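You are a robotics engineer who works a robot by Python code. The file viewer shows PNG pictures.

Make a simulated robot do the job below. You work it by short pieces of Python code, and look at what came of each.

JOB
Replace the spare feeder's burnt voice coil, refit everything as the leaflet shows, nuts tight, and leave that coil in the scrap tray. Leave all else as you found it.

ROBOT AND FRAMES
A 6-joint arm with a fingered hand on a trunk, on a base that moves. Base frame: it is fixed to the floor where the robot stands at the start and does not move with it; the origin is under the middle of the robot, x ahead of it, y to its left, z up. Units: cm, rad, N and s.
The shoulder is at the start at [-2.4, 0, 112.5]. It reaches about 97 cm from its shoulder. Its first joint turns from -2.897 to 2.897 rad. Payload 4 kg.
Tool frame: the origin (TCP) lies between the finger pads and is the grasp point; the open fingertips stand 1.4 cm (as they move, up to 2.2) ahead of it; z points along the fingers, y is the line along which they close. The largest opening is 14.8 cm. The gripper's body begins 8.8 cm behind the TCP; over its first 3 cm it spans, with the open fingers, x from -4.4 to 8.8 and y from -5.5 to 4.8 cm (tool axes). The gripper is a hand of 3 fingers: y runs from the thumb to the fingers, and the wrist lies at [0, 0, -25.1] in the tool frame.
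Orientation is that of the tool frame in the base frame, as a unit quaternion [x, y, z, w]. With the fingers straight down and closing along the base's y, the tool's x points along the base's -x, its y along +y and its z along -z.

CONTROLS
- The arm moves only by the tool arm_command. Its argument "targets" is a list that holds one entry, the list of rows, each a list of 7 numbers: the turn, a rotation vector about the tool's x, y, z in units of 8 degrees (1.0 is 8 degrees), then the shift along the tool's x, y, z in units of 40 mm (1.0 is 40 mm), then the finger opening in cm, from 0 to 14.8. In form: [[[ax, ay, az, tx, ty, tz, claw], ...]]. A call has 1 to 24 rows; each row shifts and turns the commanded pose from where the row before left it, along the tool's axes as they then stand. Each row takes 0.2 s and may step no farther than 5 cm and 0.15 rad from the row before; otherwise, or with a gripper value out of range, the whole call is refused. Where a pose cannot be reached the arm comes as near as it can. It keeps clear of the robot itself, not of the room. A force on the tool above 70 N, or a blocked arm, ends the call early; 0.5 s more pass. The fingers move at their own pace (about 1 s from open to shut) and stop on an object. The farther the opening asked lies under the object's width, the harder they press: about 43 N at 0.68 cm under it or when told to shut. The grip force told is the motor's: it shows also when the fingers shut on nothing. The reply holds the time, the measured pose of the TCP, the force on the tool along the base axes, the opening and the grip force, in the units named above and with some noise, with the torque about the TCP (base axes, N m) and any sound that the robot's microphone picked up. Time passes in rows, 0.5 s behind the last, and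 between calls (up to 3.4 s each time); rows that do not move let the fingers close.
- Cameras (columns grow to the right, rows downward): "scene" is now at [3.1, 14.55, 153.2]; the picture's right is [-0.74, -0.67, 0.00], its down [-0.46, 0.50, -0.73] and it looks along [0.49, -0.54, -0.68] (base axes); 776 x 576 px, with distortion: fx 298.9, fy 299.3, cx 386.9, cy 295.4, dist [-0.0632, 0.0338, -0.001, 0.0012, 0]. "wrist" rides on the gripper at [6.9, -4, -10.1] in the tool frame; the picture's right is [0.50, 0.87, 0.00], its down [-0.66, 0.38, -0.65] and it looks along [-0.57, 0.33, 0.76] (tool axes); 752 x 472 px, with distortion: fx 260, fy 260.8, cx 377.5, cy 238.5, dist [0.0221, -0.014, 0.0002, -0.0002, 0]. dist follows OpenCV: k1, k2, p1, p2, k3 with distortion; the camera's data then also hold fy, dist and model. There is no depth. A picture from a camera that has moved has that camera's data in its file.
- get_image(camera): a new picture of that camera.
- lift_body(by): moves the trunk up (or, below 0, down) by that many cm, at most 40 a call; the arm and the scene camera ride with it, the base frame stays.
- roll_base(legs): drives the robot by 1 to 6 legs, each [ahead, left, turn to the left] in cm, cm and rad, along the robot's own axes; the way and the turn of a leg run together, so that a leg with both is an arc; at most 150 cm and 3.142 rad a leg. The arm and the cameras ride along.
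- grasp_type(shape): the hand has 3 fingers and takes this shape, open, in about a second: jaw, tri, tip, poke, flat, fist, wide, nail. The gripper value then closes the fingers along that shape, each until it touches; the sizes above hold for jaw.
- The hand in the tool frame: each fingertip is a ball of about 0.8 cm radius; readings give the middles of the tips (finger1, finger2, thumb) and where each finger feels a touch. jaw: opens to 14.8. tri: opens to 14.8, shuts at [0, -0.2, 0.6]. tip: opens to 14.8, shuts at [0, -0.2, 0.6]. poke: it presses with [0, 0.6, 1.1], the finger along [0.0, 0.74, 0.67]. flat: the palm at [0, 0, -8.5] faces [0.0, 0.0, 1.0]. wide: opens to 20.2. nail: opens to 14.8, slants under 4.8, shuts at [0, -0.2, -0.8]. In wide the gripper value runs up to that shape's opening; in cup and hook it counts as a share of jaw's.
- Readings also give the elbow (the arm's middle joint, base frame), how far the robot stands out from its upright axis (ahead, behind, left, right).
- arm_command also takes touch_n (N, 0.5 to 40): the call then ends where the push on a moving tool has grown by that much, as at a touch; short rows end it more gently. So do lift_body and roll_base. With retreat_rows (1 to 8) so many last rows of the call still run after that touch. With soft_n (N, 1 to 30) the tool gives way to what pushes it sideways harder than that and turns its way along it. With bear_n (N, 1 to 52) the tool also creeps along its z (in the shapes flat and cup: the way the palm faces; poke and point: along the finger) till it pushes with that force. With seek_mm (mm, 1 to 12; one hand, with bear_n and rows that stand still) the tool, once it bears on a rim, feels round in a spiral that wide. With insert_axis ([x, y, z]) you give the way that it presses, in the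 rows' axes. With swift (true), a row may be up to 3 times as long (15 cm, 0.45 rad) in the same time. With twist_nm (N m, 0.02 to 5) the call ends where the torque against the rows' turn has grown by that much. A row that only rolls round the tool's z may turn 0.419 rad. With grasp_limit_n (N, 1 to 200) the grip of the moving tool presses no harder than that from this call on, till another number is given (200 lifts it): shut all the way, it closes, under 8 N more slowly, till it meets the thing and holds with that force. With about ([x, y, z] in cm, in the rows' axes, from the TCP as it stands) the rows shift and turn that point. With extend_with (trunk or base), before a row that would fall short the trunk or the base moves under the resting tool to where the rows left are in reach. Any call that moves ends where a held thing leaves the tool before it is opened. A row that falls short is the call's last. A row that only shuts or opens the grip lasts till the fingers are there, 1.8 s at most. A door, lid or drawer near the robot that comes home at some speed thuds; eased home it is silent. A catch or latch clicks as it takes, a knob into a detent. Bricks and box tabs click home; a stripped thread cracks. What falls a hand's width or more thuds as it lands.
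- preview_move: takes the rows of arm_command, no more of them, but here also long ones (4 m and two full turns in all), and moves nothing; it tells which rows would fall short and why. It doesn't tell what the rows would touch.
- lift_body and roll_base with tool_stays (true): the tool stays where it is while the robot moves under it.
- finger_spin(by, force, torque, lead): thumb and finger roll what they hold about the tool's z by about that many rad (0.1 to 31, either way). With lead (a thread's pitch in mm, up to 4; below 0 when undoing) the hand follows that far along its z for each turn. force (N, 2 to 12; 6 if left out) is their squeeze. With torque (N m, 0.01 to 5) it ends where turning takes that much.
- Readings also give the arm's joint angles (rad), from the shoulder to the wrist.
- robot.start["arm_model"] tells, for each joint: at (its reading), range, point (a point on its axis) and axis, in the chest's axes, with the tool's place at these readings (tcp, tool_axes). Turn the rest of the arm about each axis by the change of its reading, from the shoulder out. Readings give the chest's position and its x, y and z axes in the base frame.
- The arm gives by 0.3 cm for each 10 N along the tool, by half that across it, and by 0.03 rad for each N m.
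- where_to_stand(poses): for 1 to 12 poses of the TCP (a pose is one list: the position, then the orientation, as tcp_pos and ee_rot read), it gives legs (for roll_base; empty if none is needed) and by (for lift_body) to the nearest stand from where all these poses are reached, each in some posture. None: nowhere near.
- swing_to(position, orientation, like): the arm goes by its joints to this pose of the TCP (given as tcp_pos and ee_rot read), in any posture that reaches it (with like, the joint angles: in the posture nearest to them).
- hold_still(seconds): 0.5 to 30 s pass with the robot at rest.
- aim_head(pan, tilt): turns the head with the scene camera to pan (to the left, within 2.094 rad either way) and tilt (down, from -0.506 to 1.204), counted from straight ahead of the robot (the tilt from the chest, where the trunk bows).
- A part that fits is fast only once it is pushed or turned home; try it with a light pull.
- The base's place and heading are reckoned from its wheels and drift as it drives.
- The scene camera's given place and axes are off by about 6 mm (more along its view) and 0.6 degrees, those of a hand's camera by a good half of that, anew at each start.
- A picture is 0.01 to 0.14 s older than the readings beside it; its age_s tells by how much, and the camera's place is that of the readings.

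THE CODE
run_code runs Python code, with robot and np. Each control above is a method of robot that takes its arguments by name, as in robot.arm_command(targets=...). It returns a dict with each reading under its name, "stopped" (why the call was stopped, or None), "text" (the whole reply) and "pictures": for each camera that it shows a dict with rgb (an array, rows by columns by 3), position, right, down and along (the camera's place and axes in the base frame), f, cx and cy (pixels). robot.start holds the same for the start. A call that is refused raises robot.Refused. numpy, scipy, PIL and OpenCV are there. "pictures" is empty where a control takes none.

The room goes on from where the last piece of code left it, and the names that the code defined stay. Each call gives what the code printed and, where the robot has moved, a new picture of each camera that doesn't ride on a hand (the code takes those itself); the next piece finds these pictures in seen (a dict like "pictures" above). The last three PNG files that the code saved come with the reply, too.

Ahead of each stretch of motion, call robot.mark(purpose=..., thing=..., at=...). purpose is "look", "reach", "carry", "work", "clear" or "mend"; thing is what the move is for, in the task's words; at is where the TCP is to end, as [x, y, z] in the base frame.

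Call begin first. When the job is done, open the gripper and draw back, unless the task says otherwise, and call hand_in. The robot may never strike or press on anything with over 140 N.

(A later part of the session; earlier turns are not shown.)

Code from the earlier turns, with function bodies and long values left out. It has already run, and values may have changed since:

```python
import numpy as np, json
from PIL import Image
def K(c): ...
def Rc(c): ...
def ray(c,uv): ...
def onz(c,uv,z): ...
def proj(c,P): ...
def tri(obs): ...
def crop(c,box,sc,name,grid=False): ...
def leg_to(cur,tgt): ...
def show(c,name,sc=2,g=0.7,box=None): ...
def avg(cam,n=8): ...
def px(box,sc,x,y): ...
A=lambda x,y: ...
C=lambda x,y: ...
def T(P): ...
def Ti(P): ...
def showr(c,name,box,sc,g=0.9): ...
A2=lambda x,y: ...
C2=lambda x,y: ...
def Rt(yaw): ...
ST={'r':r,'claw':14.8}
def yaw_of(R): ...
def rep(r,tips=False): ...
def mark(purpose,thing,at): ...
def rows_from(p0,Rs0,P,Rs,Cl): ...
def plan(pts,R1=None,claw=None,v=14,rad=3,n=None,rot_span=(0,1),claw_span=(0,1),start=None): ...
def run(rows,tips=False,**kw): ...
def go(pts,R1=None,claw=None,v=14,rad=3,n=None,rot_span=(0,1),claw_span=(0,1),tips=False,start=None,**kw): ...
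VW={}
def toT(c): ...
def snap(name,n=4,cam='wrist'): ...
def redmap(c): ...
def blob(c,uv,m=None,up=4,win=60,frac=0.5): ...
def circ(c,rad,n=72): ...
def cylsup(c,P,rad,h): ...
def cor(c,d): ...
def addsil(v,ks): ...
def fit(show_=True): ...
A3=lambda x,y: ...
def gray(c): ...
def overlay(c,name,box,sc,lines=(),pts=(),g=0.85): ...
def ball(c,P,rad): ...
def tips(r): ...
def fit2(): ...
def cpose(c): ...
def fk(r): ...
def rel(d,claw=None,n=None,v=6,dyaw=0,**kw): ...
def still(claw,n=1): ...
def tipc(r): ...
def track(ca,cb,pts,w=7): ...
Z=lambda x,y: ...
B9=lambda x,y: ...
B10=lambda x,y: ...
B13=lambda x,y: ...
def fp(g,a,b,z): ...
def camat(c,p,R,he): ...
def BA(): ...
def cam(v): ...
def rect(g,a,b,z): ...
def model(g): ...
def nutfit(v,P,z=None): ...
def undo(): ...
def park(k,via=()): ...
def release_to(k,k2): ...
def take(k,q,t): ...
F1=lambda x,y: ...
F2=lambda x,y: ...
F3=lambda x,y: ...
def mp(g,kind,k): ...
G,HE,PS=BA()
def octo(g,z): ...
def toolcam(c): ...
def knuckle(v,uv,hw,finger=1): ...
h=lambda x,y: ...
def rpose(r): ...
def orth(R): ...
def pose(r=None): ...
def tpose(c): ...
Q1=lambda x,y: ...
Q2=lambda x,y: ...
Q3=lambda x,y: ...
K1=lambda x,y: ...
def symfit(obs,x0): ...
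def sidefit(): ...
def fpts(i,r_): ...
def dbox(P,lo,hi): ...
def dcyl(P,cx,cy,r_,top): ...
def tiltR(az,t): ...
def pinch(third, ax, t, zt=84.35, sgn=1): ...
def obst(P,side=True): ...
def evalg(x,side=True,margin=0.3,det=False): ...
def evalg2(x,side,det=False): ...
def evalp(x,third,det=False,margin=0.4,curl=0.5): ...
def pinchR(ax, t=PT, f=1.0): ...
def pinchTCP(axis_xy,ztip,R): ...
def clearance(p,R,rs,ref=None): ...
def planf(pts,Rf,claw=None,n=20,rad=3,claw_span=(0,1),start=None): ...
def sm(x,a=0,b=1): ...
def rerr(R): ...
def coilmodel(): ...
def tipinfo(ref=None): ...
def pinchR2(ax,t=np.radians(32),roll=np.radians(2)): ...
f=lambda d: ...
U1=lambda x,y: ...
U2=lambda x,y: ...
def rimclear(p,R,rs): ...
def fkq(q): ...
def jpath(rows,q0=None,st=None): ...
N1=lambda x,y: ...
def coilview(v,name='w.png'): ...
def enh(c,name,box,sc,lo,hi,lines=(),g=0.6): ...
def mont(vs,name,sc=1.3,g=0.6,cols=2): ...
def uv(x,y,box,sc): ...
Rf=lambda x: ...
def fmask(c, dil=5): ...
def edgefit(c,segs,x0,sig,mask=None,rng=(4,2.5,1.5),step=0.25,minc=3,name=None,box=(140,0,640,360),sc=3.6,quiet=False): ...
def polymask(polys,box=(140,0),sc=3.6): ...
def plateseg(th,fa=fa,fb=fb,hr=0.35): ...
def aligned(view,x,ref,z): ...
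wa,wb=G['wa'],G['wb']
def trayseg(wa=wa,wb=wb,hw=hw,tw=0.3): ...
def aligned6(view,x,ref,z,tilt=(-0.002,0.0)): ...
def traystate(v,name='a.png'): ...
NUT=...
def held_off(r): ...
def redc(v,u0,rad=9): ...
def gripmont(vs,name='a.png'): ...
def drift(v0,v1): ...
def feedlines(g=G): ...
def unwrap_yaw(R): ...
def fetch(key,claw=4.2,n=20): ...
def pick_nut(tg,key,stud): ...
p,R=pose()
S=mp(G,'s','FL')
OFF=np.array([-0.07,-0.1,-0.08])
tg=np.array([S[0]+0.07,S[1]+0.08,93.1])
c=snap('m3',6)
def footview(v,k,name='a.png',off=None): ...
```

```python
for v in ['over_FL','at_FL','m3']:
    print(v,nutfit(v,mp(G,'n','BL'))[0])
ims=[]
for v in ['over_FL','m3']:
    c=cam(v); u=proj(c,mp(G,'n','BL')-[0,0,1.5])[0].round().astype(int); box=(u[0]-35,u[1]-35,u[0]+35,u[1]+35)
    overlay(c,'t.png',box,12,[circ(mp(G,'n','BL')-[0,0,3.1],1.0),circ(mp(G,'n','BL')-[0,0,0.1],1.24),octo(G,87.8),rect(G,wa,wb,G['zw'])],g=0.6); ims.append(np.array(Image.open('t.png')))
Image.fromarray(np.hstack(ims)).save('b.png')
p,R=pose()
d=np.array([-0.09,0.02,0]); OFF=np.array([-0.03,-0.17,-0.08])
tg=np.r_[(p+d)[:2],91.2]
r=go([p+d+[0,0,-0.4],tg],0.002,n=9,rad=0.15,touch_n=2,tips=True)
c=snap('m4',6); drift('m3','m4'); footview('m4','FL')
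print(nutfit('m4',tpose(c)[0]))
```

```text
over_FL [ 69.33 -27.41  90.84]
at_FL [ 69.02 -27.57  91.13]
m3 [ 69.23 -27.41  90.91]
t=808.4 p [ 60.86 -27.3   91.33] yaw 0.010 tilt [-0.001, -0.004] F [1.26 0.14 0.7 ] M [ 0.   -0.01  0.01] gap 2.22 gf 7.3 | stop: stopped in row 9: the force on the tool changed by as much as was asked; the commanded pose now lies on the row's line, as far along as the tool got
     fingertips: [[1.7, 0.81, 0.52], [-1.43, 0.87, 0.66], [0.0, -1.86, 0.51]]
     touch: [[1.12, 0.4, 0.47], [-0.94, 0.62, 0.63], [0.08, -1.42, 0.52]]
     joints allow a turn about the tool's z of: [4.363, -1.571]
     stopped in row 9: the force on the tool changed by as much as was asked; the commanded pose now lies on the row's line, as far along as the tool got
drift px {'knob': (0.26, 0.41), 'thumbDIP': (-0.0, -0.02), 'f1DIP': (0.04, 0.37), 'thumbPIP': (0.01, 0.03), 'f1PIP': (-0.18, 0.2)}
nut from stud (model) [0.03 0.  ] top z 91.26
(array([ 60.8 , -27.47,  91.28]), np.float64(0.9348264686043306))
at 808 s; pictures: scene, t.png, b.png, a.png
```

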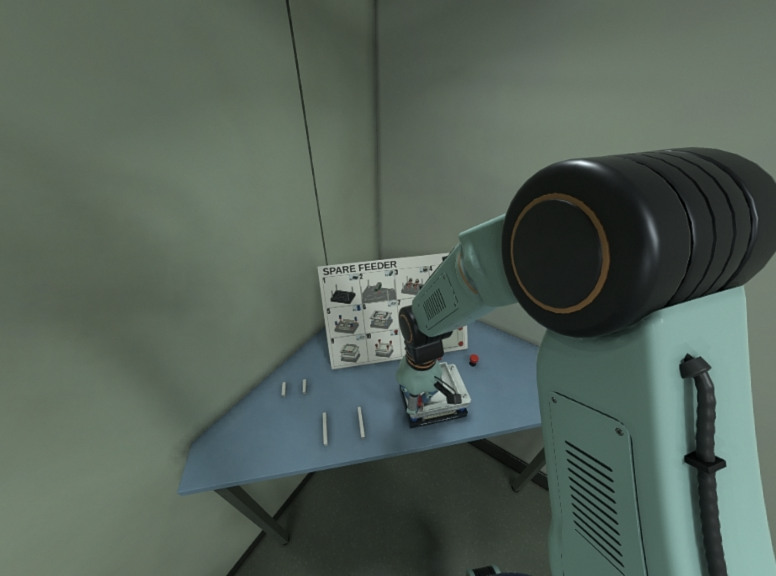

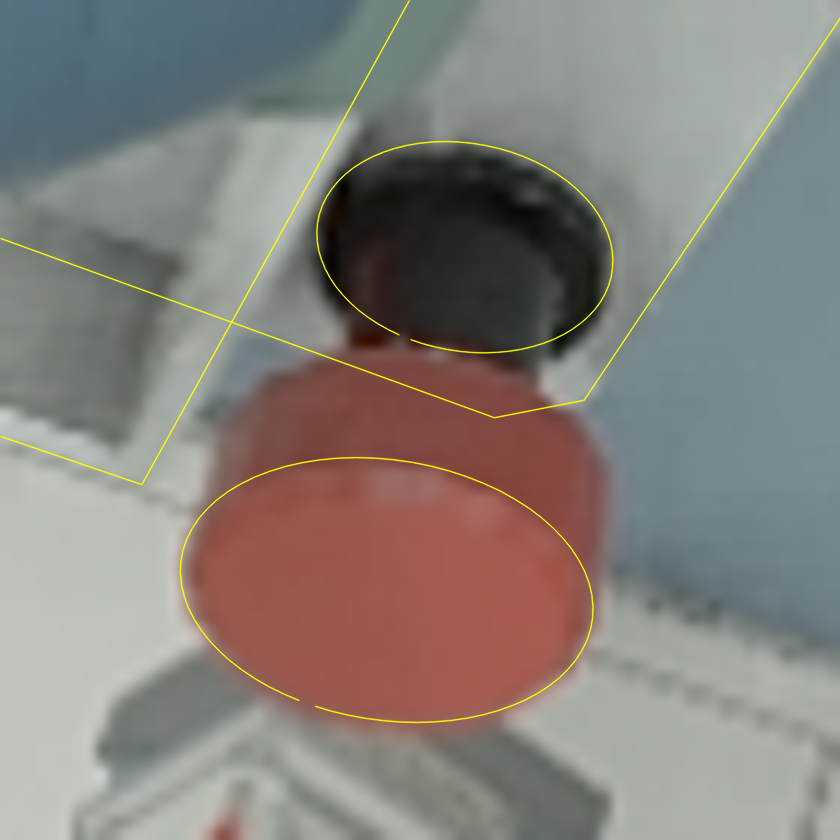

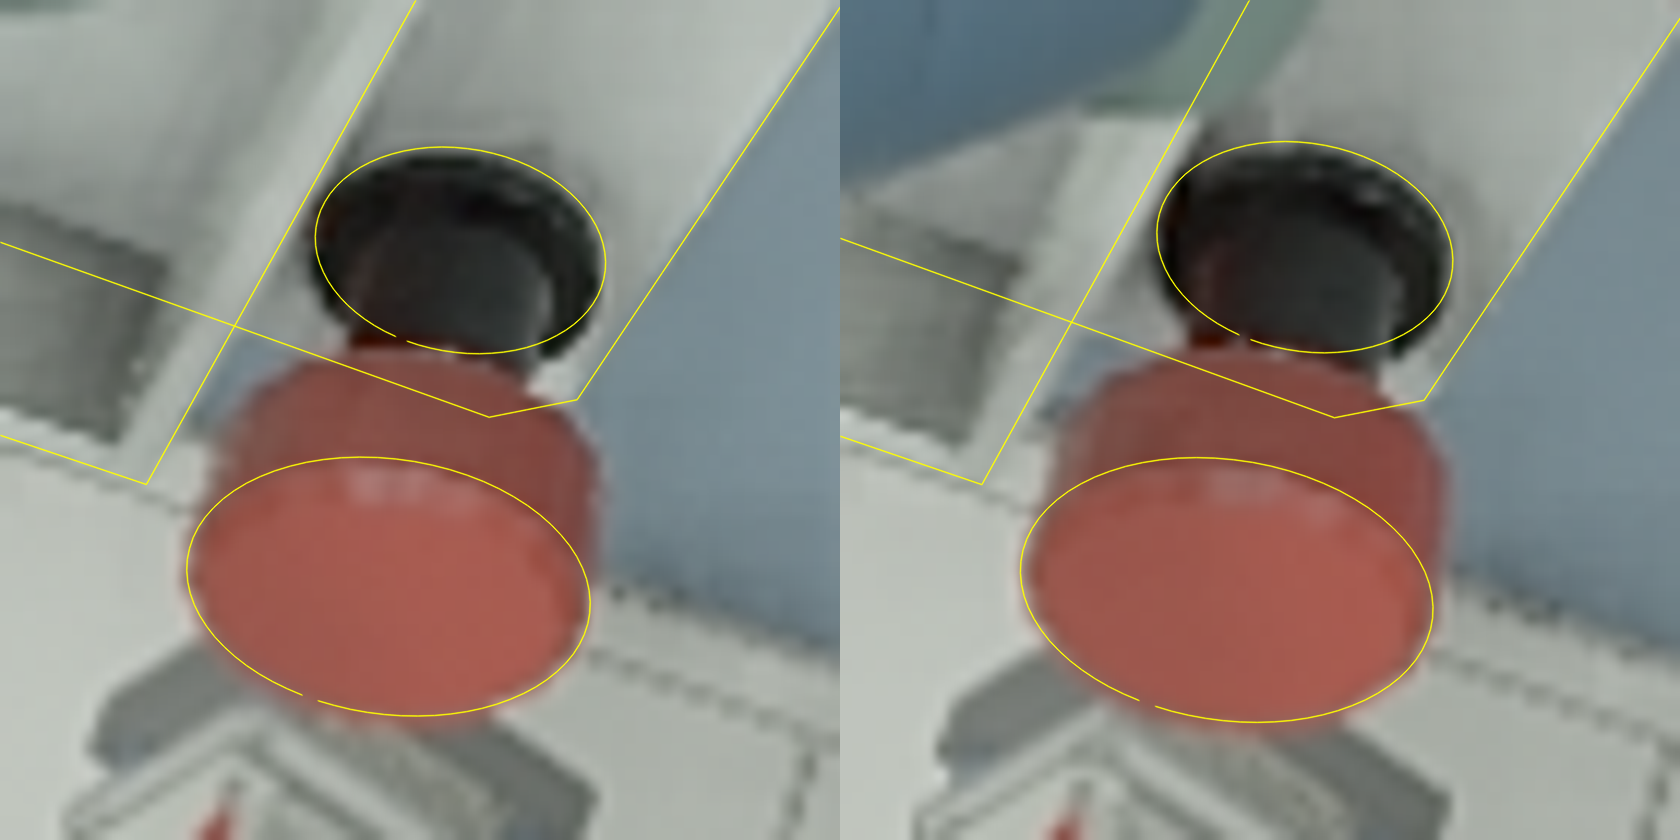

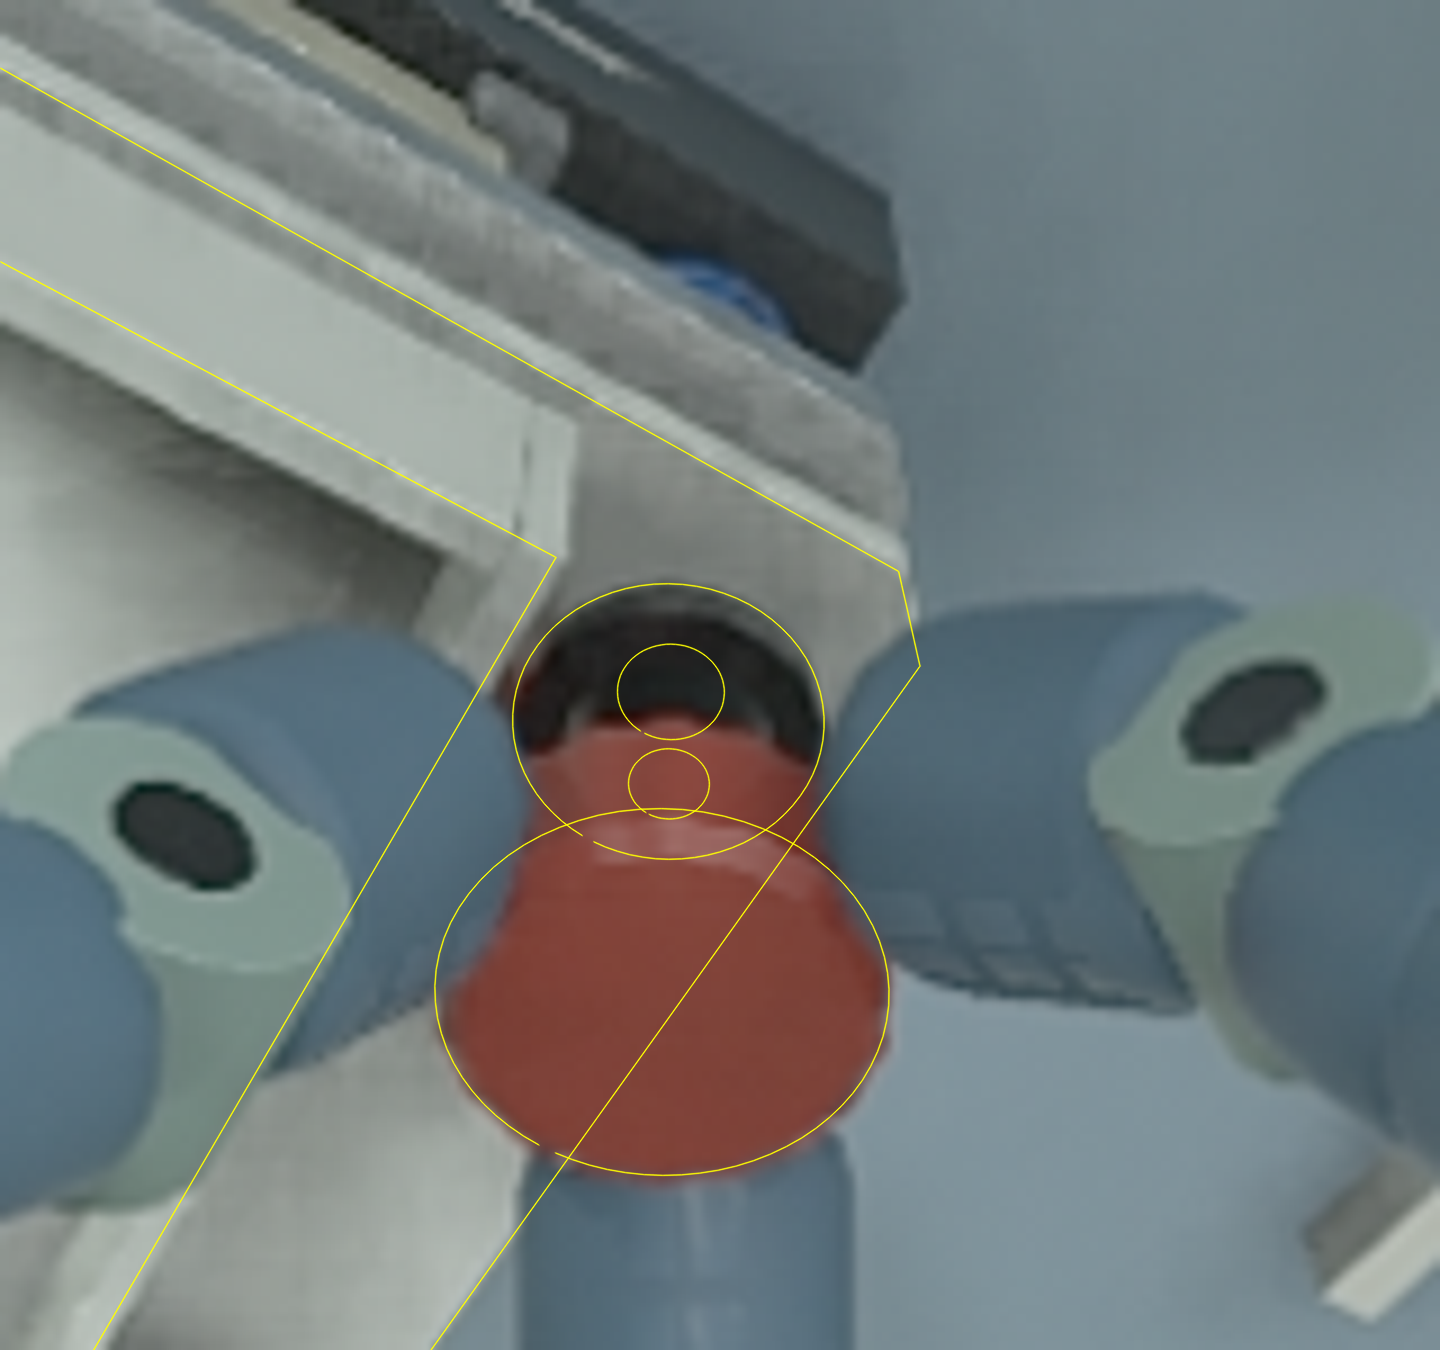

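```python
mark('work','red thumb nut',[S[0],S[1],91.0])
r=go([[S[0]+0.0,S[1]-0.02,91.38]],0.004,3.2,n=3,claw_span=(0,0.3),grasp_limit_n=15)
r=rep(robot.finger_spin(by=31,force=10,torque=0.25,lead=0.8),True)
ST['claw']=r['finger_gap']
c=snap('m5',6); print(nutfit('m5',np.r_[S[:2],91.0])); show(c,'a.png',2,0.7)
```

```text
t=809.4 p [ 60.77 -27.48  91.4 ] yaw -0.001 tilt [0.002, 0.005] F [ 0.23  0.22 -0.2 ] M [-0.01  0.02 -0.03] gap 3.1 gf 0.0 | stop: None
     joints allow a turn about the tool's z of: [4.363, -1.571]
t=870.9 p [ 60.92 -27.54  91.1 ] yaw 2.265 tilt [0.019, 0.006] F [ 0.13 -0.27  0.3 ] M [-0.02  0.01 -0.02] gap 3.14 gf 0.1 | stop: None
     mean force: [0.07, 0.0, -0.64]
     fingertips: [[2.05, 1.14, 0.67], [-2.03, 1.16, 0.64], [-0.14, -2.24, 0.55]]
     fingers rolled: 19.722
     strokes: 7
(array([ 60.95, -27.5 ,  91.08]), np.float64(0.7617139958165182))
at 871 s; pictures: scene, a.png
```

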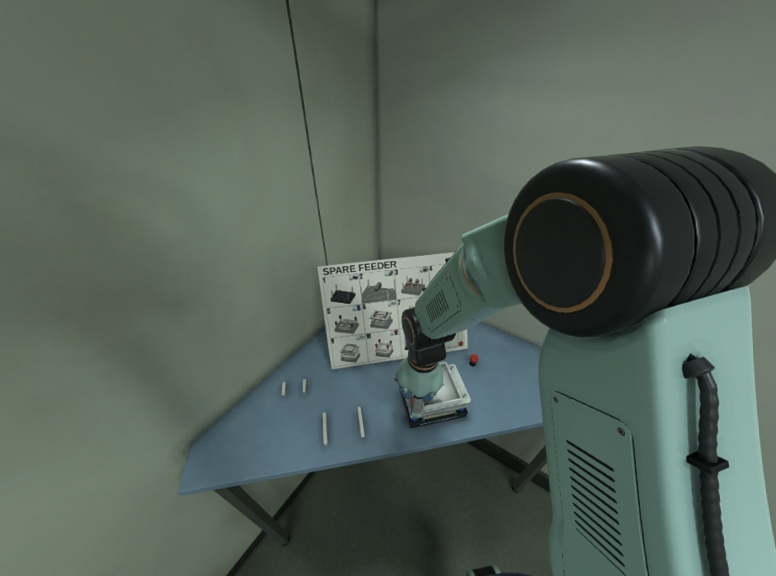

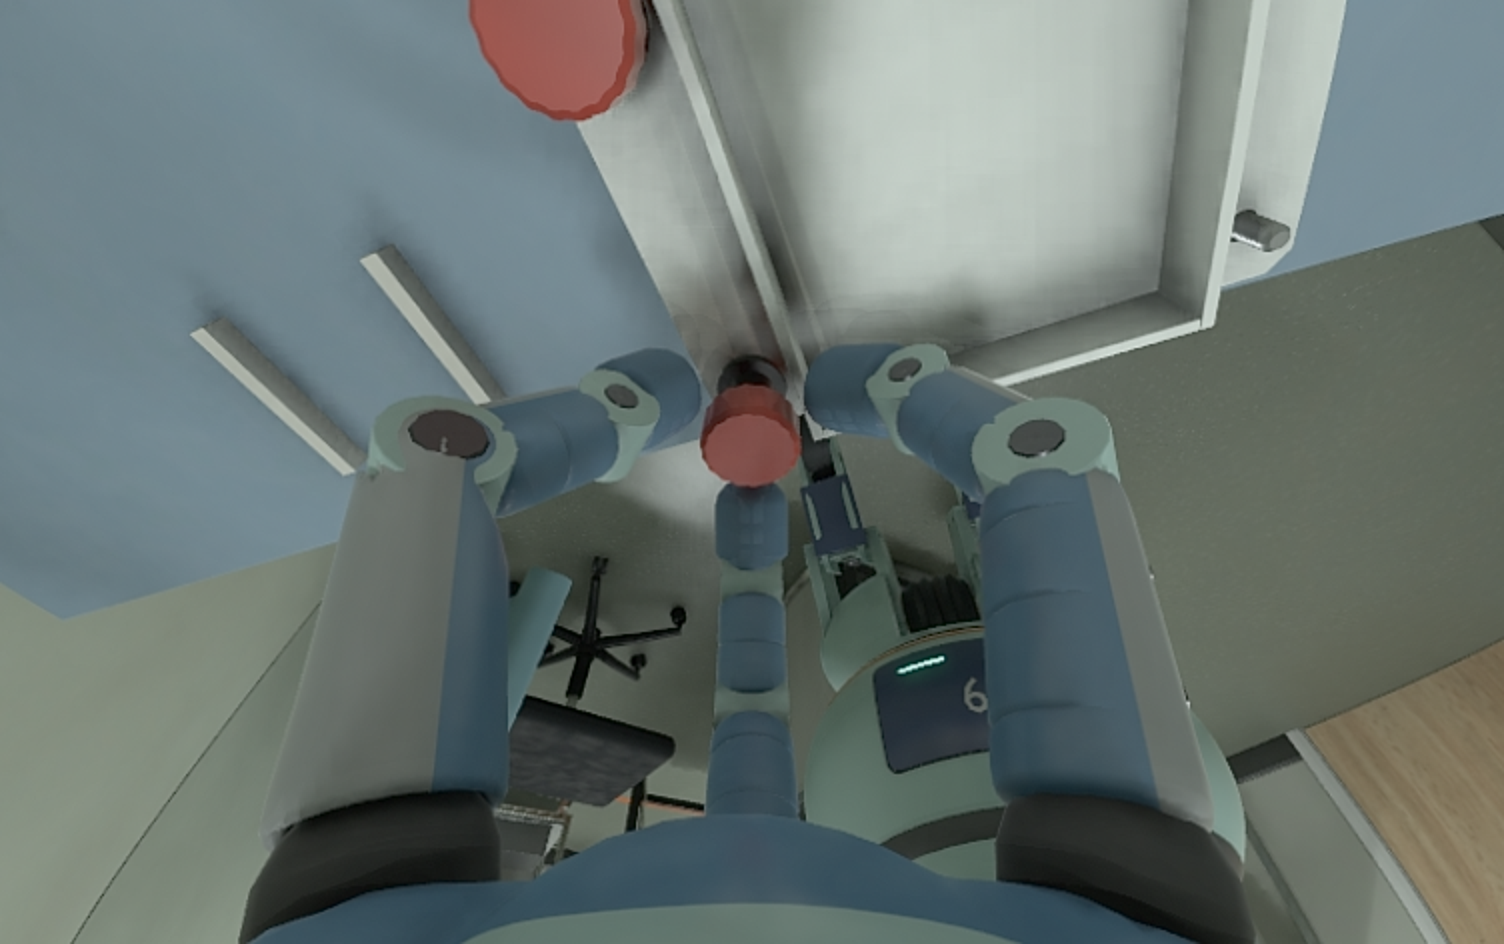

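```python
def rewind(S,yaw1=-0.8,z=91.2,claw=3.3):
    p,R=pose(); y0=unwrap_yaw(R); n=max(3,int(np.ceil(abs(yaw1-y0)/0.3))+1)
    rows=planf([[S[0],S[1],z]],lambda x:Rt(y0+(yaw1-y0)*sm(x)),claw,n=n)
    return run(rows,swift=True)
r=rewind(S)
r=rep(robot.finger_spin(by=14,force=10,torque=0.25,lead=0.8),True)
ST['claw']=r['finger_gap']
c=snap('m6',6); print(nutfit('m6',np.r_[S[:2],91.0])); show(c,'a.png',2,0.7)
```

```text
t=873.7 p [ 60.8  -27.41  91.19] yaw -0.800 tilt [-0.006, -0.001] F [1.45 0.67 0.3 ] M [-0.04  0.01 -0.03] gap 3.37 gf 0.1 | stop: None
     joints allow a turn about the tool's z of: [3.491, -2.269]
t=910.5 p [ 60.87 -27.47  91.02] yaw -2.463 tilt [0.003, -0.002] F [ 1.11 -0.26  0.  ] M [-0.04  0.01 -0.01] gap 2.99 gf 0.0 | stop: the twist at the wrist rose to the torque asked for
     mean force: [0.85, -0.49, 0.28]
     fingertips: [[1.99, 1.12, 0.54], [-1.95, 1.21, 0.7], [0.01, -2.28, 0.54]]
     fingers rolled: 7.784
     strokes: 5
     stopped: the twist at the wrist rose to the torque asked for
(array([ 60.77, -27.49,  90.78]), np.float64(0.6859254955246447))
at 911 s; pictures: scene, a.png
```

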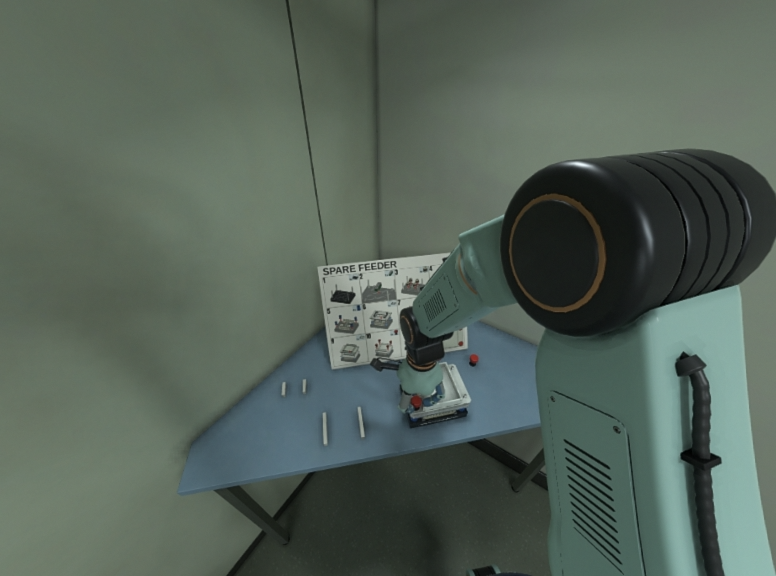

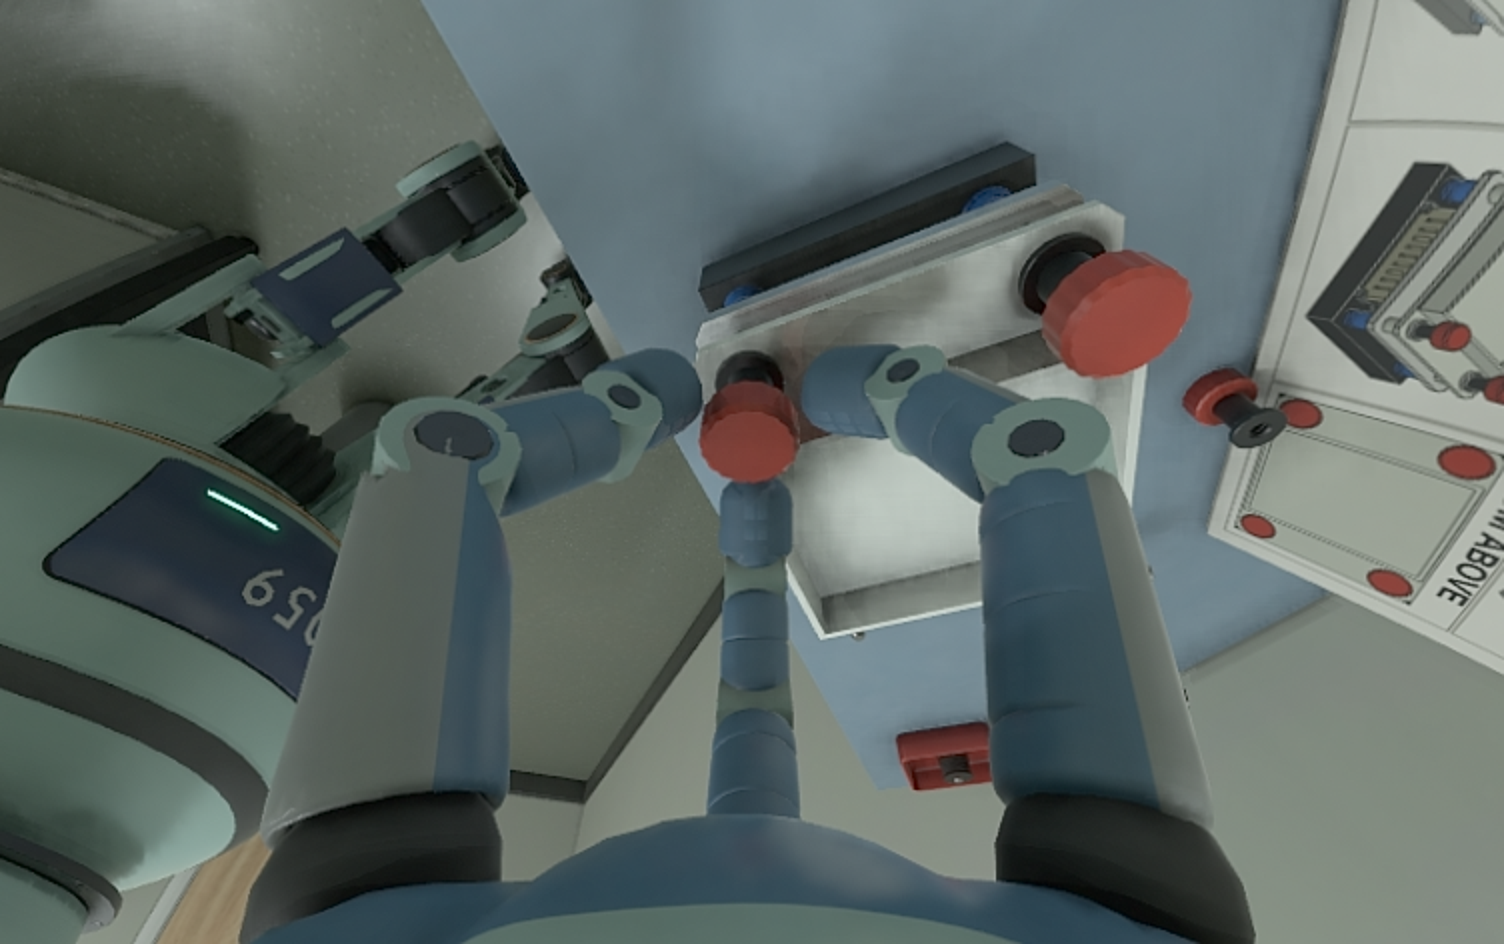

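```python
def fetch(key,claw=4.2,n=20):
    p,R=pose(); y0=unwrap_yaw(R); tg=NUT[key]+[0,0,2.4]
    mark('reach','red thumb nut',tg)
    rows=still(claw,1)+planf([[p[0],p[1],95.0],[tg[0],tg[1],94.5],tg],lambda x:Rt(y0+(0.003-y0)*sm(x,0.12,0.85)),claw,n=n,rad=2.2,claw_span=(-1,0))
    return run(rows,swift=True)
r=fetch('FR',n=18)
c=snap('v1',5)
print(nutfit('v1',NUT['FR']),nutfit('v1',NUT['FR'],83.12),tpose(c)[0])
show(c,'a.png',2,0.7)
```

```text
t=914.9 p [ 74.66 -49.58  85.58] yaw 0.003 tilt [0.001, 0.003] F [ 0.28 -0.86 -1.1 ] M [ 0.01 -0.   -0.03] gap 4.23 gf 0.0 | stop: None
     joints allow a turn about the tool's z of: [4.887, -1.047]
(array([ 74.59, -49.63,  83.13]), np.float64(0.2711011614819735)) (array([ 74.59, -49.63,  83.15]), np.float64(0.27098721287331795)) [ 74.66 -49.57  85.57]
at 915 s; pictures: scene, a.png
```

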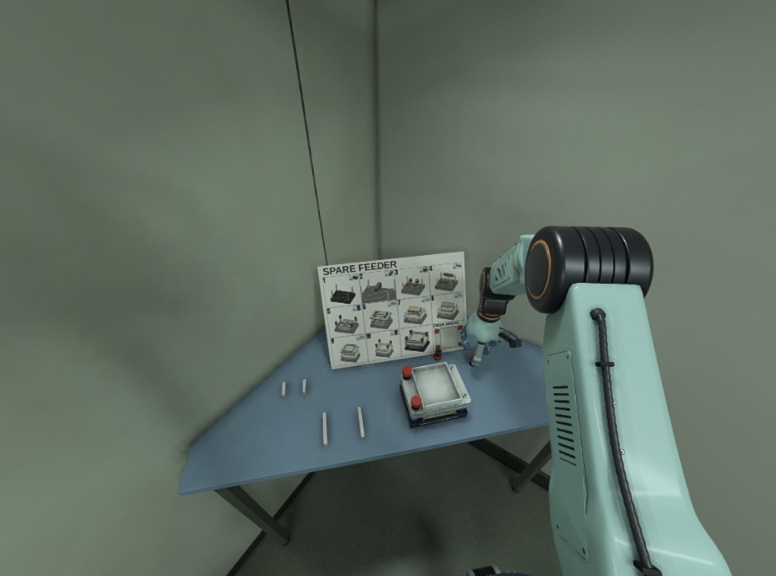

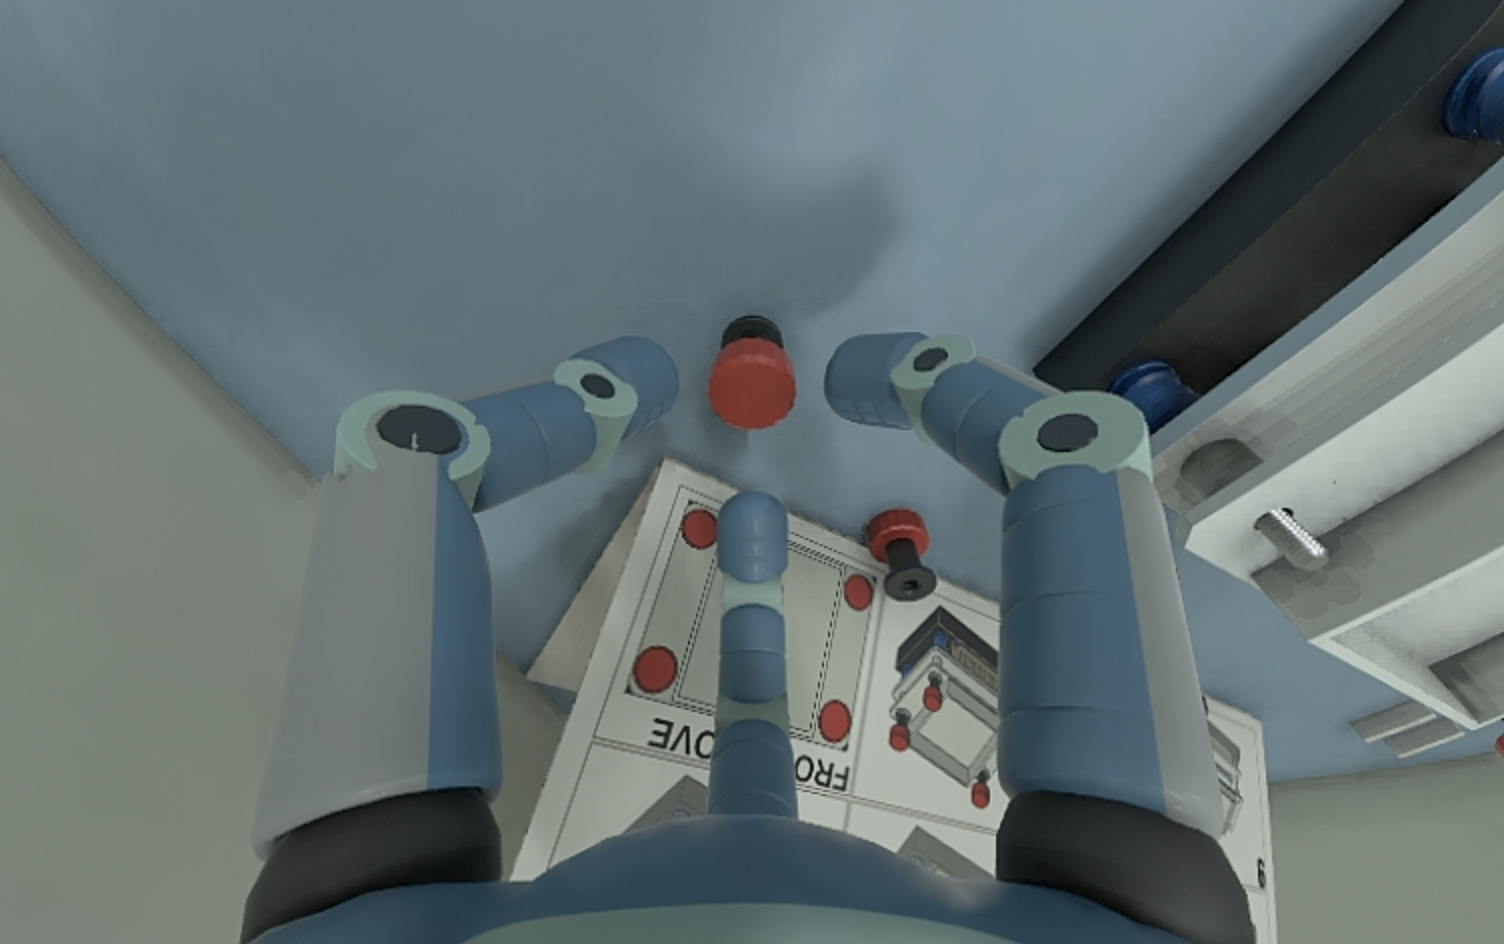

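```python
r=pick_nut(np.array([74.62,-49.58,83.17]),'v2','BR')
```

```text
t=916.4 p [ 74.66 -49.54  83.24] yaw 0.004 tilt [0.001, 0.003] F [ 0.43 -0.46  0.  ] M [ 0.04 -0.01 -0.01] gap 3.71 gf 0.1 | stop: None
     joints allow a turn about the tool's z of: [4.887, -1.047]
t=917.8 p [ 74.65 -49.57  83.19] yaw 0.004 tilt [0.002, 0.001] F [-0.69 -0.42  0.5 ] M [-0.   -0.01  0.01] gap 2.35 gf 6.6 | stop: None
     mean force: [0.09, 0.13, 0.03]
     fingertips: [[1.68, 0.89, 0.45], [-1.49, 0.92, 0.52], [0.04, -1.69, 0.57]]
     touch: [[1.14, 0.73, 0.59], [-0.99, 0.66, 0.45], [-0.07, -1.14, 0.55]]
     joints allow a turn about the tool's z of: [4.887, -1.047]
nut in hand [-0.13  0.06 -0.05]
t=918.8 p [ 74.73 -49.45  84.18] yaw 0.003 tilt [0.001, -0.006] F [ 0.16 -0.59  0.  ] M [-0.01 -0.04  0.01] gap 2.35 gf 7.0 | stop: None
     fingertips: [[1.68, 0.89, 0.45], [-1.49, 0.92, 0.52], [0.04, -1.69, 0.57]]
     touch: [[1.24, 0.65, 0.54], [-1.03, 0.69, 0.48], [-0.03, -1.13, 0.51]]
     joints allow a turn about the tool's z of: [4.887, -1.047]
drift px {'knob': (-0.05, 0.01), 'thumbDIP': (-0.0, 0.01), 'f1DIP': (0.1, 0.15), 'thumbPIP': (-0.02, -0.01), 'f1PIP': (0.02, 0.07)}
at 919 s; pictures: scene, a.png
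```

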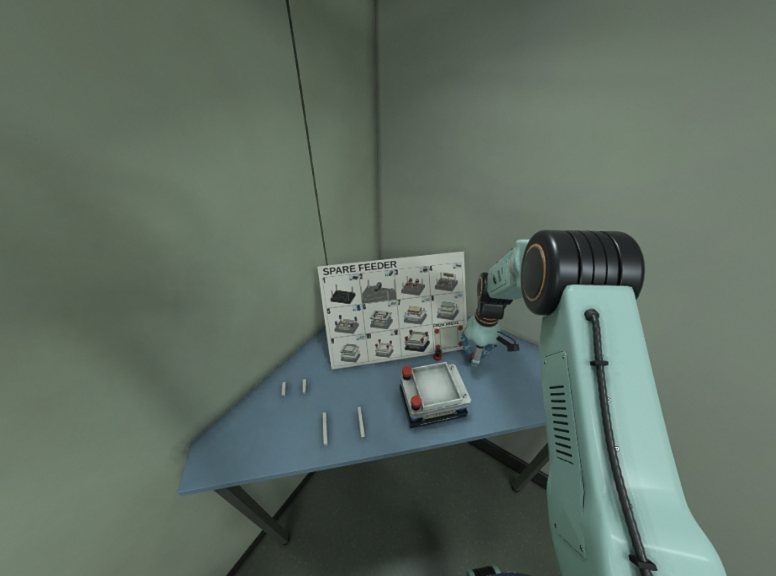

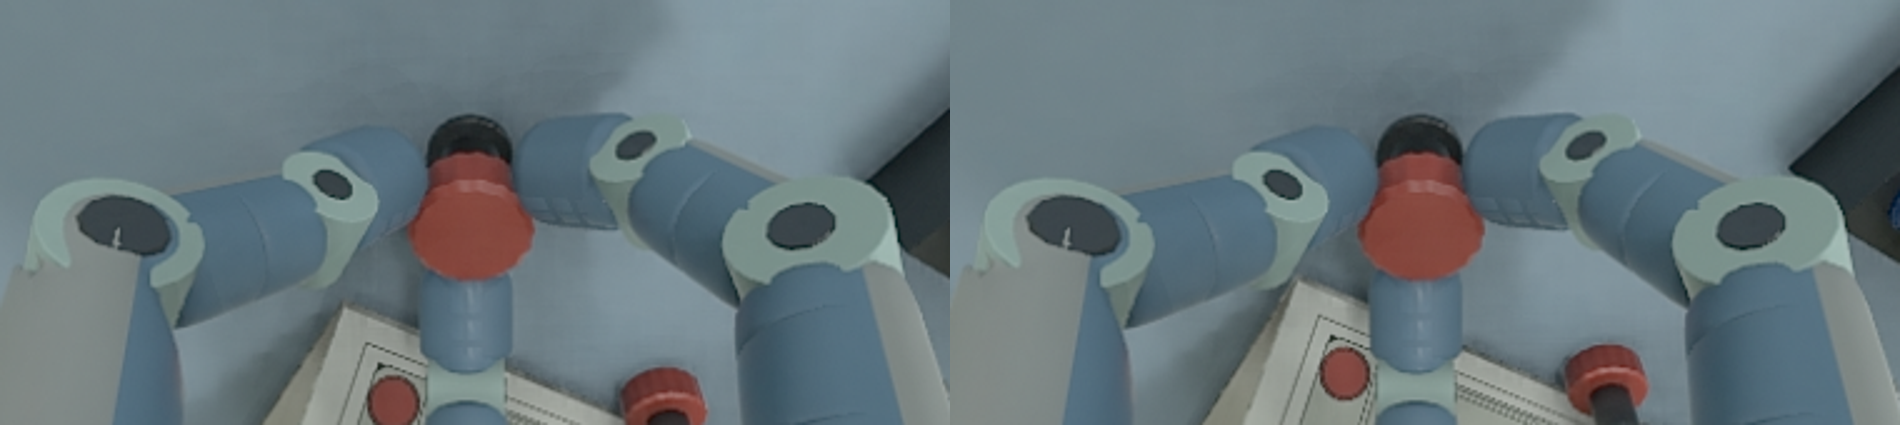

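```python
p,R=pose(); S=mp(G,'s','BR'); OFF=np.array([-0.11,0.05,-0.05])
tg=np.array([S[0]+0.11,S[1]-0.05,93.05])
r=go([[p[0]-0.5,p[1]+0.5,94.0],[tg[0],tg[1],94.2],tg],0.004,v=9,rad=4,tips=True)
c=snap('v3',6); drift('v2b','v3')
footview('v3','BR'); show(c,'b.png',2,0.7)
```

```text
t=921.5 p [ 69.22 -39.95  93.12] yaw 0.011 tilt [-0.004, 0.003] F [-0.06 -0.58 -0.4 ] M [ 0.01 -0.   -0.03] gap 2.35 gf 7.3 | stop: None
     fingertips: [[1.68, 0.89, 0.45], [-1.49, 0.92, 0.52], [0.04, -1.69, 0.57]]
     touch: [[1.17, 0.74, 0.48], [-1.02, 0.7, 0.52], [-0.1, -1.04, 0.52]]
     joints allow a turn about the tool's z of: [4.712, -1.222]
drift px {'knob': (0.3, 0.01), 'thumbDIP': (0.01, 0.0), 'f1DIP': (-0.06, 0.03), 'thumbPIP': (-0.01, 0.1), 'f1PIP': (-0.04, -0.02)}
nut from stud (model) [-0.16 -0.05] top z 93.05
at 922 s; pictures: scene, a.png, b.png
```

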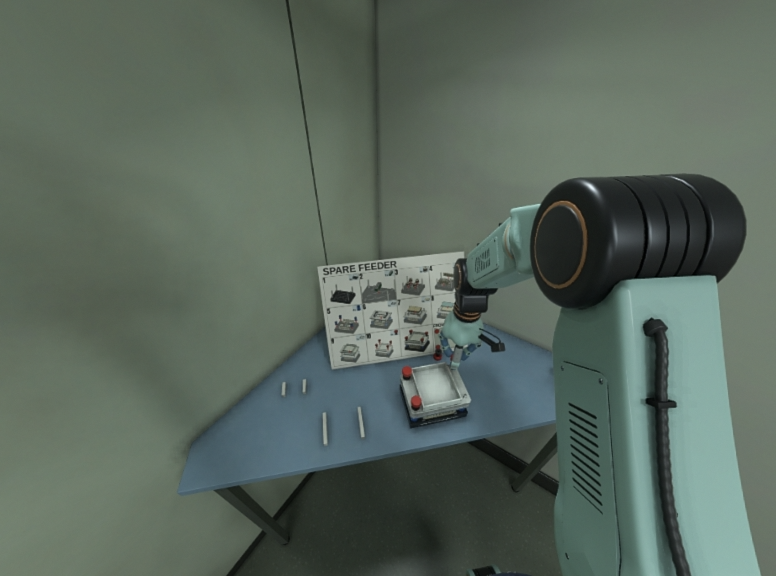

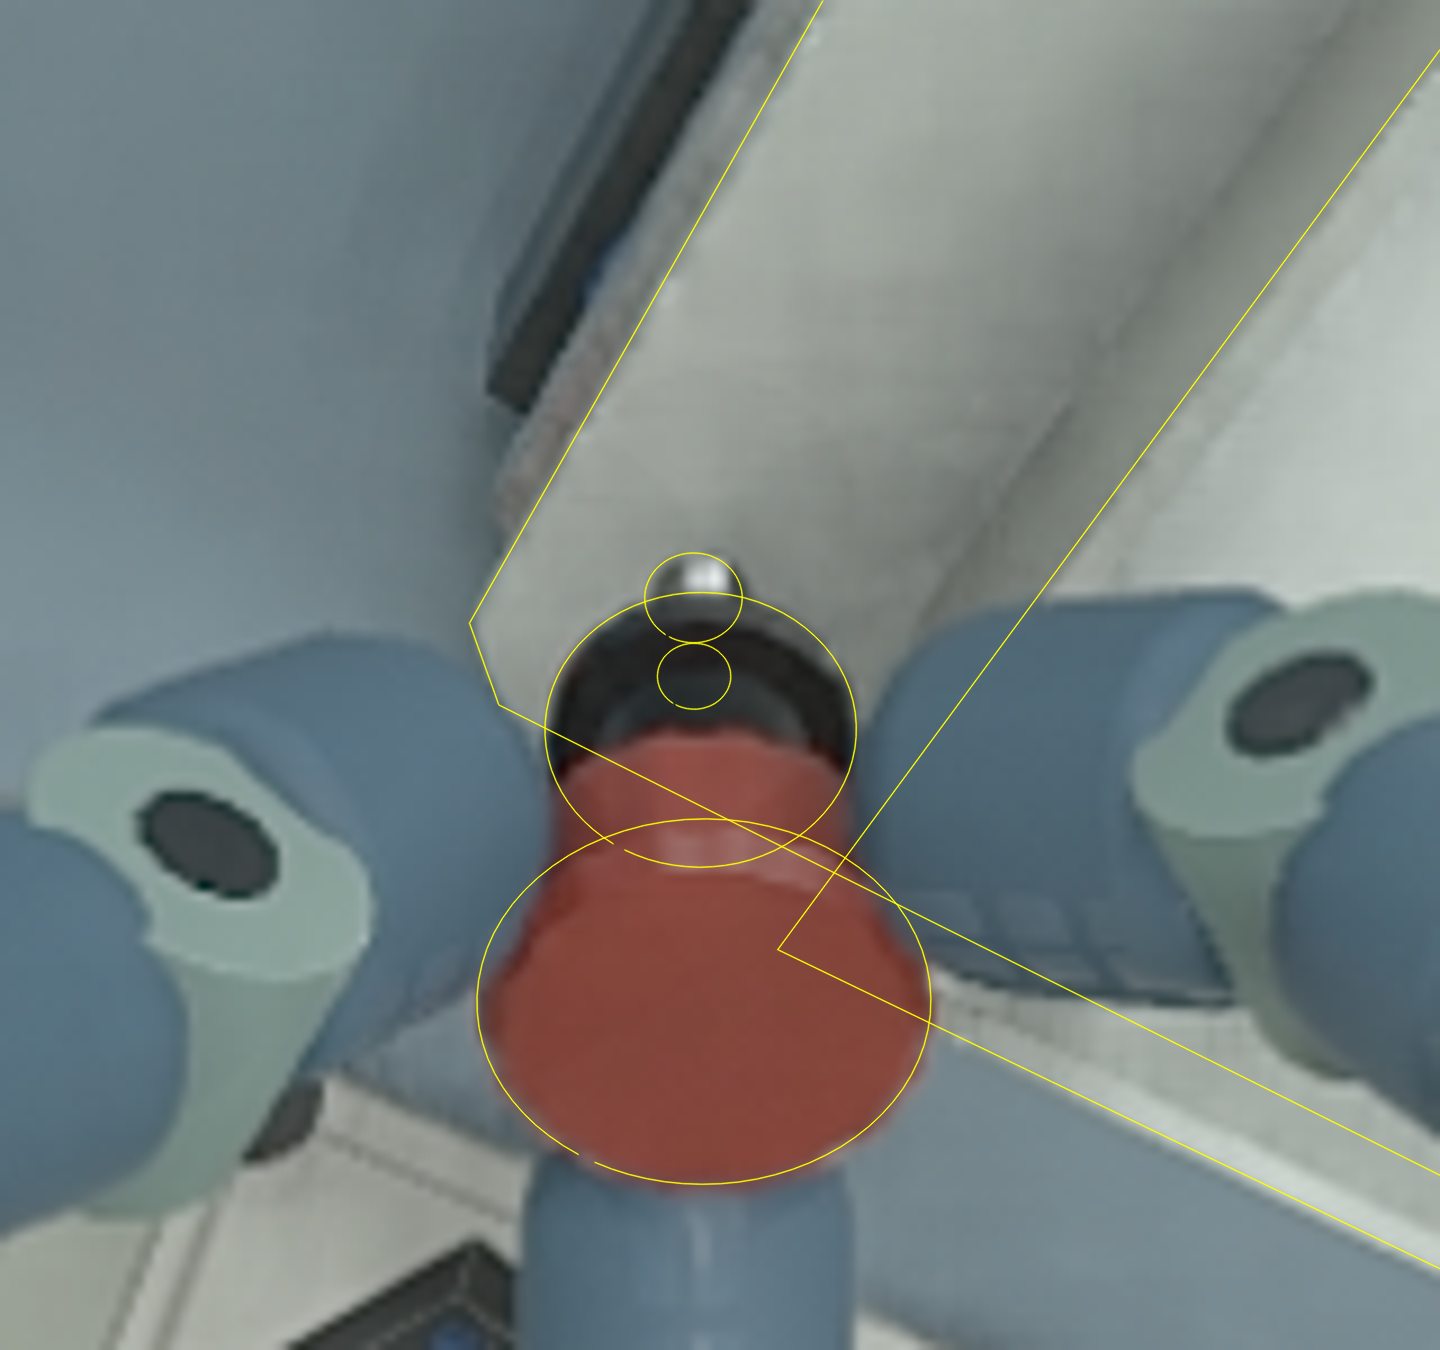

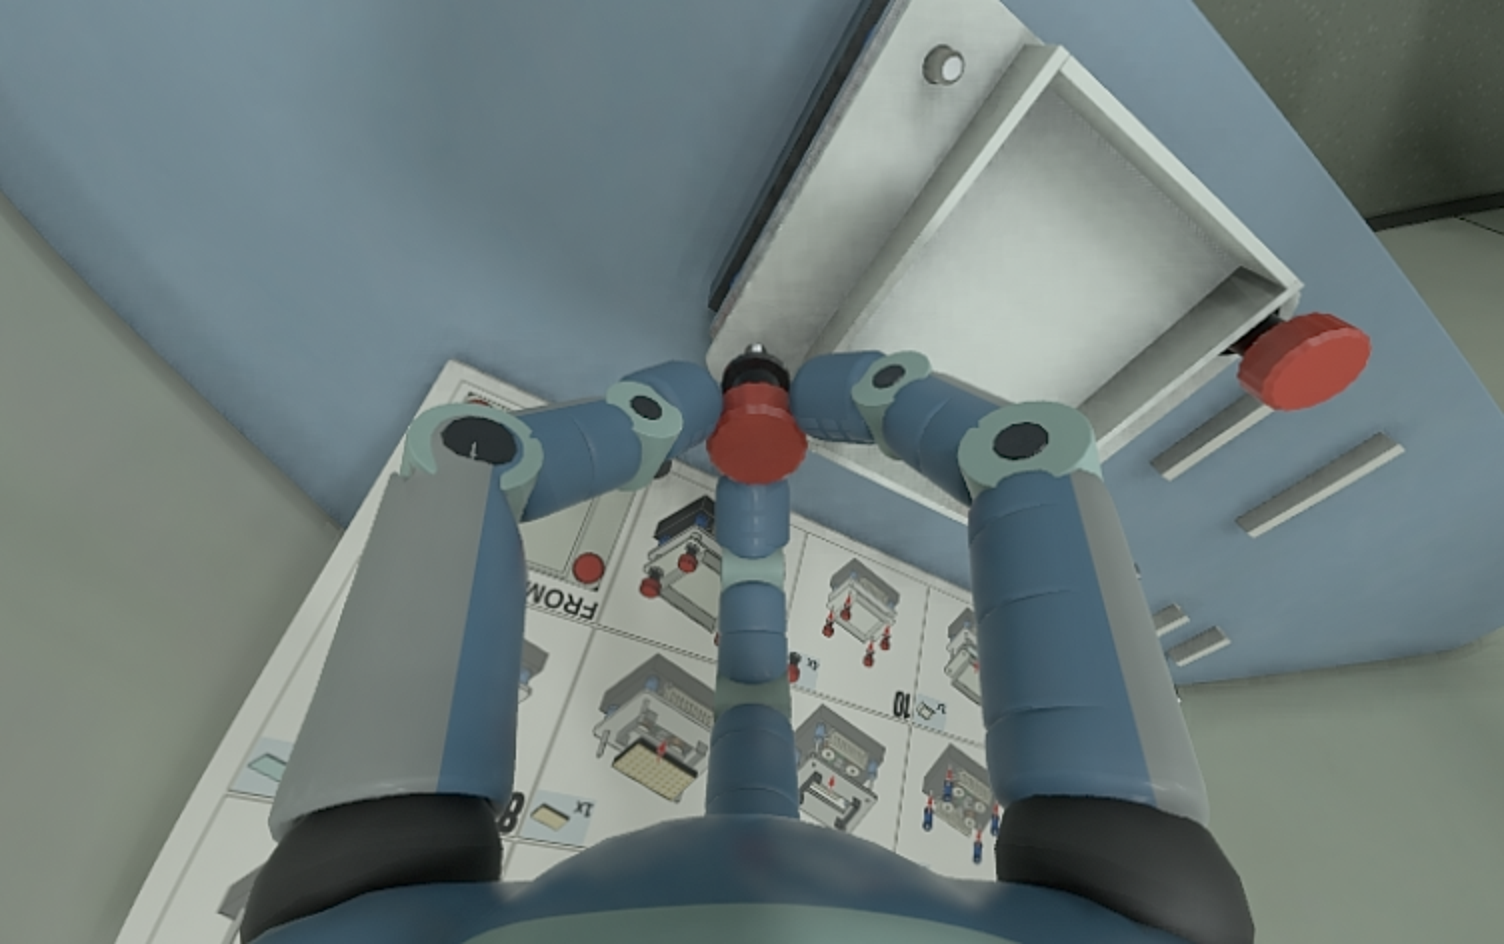

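```python
p,R=pose()
d=np.array([0.12,0.05,0])
tg=np.r_[(p+d)[:2],91.2]
r=go([p+d+[0,0,-0.4],tg],0.006,n=9,rad=0.15,touch_n=2,tips=True)
c=snap('v4',6); drift('v3','v4'); footview('v4','BR')
print(nutfit('v4',tpose(c)[0]))
```

```text
t=923.8 p [ 69.37 -39.89  91.29] yaw 0.003 tilt [0.004, 0.001] F [-0.09 -0.04 -0.3 ] M [-0.04  0.    0.  ] gap 2.35 gf 6.8 | stop: stopped in row 9: the force on the tool changed by as much as was asked; the commanded pose now lies on the row's line, as far along as the tool got
     fingertips: [[1.68, 0.89, 0.45], [-1.49, 0.92, 0.52], [0.04, -1.69, 0.57]]
     touch: [[1.25, 0.64, 0.5], [-1.03, 0.69, 0.53], [0.05, -1.16, 0.51]]
     joints allow a turn about the tool's z of: [4.712, -1.222]
     stopped in row 9: the force on the tool changed by as much as was asked; the commanded pose now lies on the row's line, as far along as the tool got
drift px {'knob': (0.09, 0.16), 'thumbDIP': (-0.02, 0.08), 'f1DIP': (0.19, 0.24), 'thumbPIP': (-0.13, 0.02), 'f1PIP': (0.13, 0.06)}
nut from stud (model) [-0.  0.] top z 91.24
(array([ 69.25, -39.82,  91.26]), np.float64(0.9377093672468044))
at 924 s; pictures: scene, a.png
```

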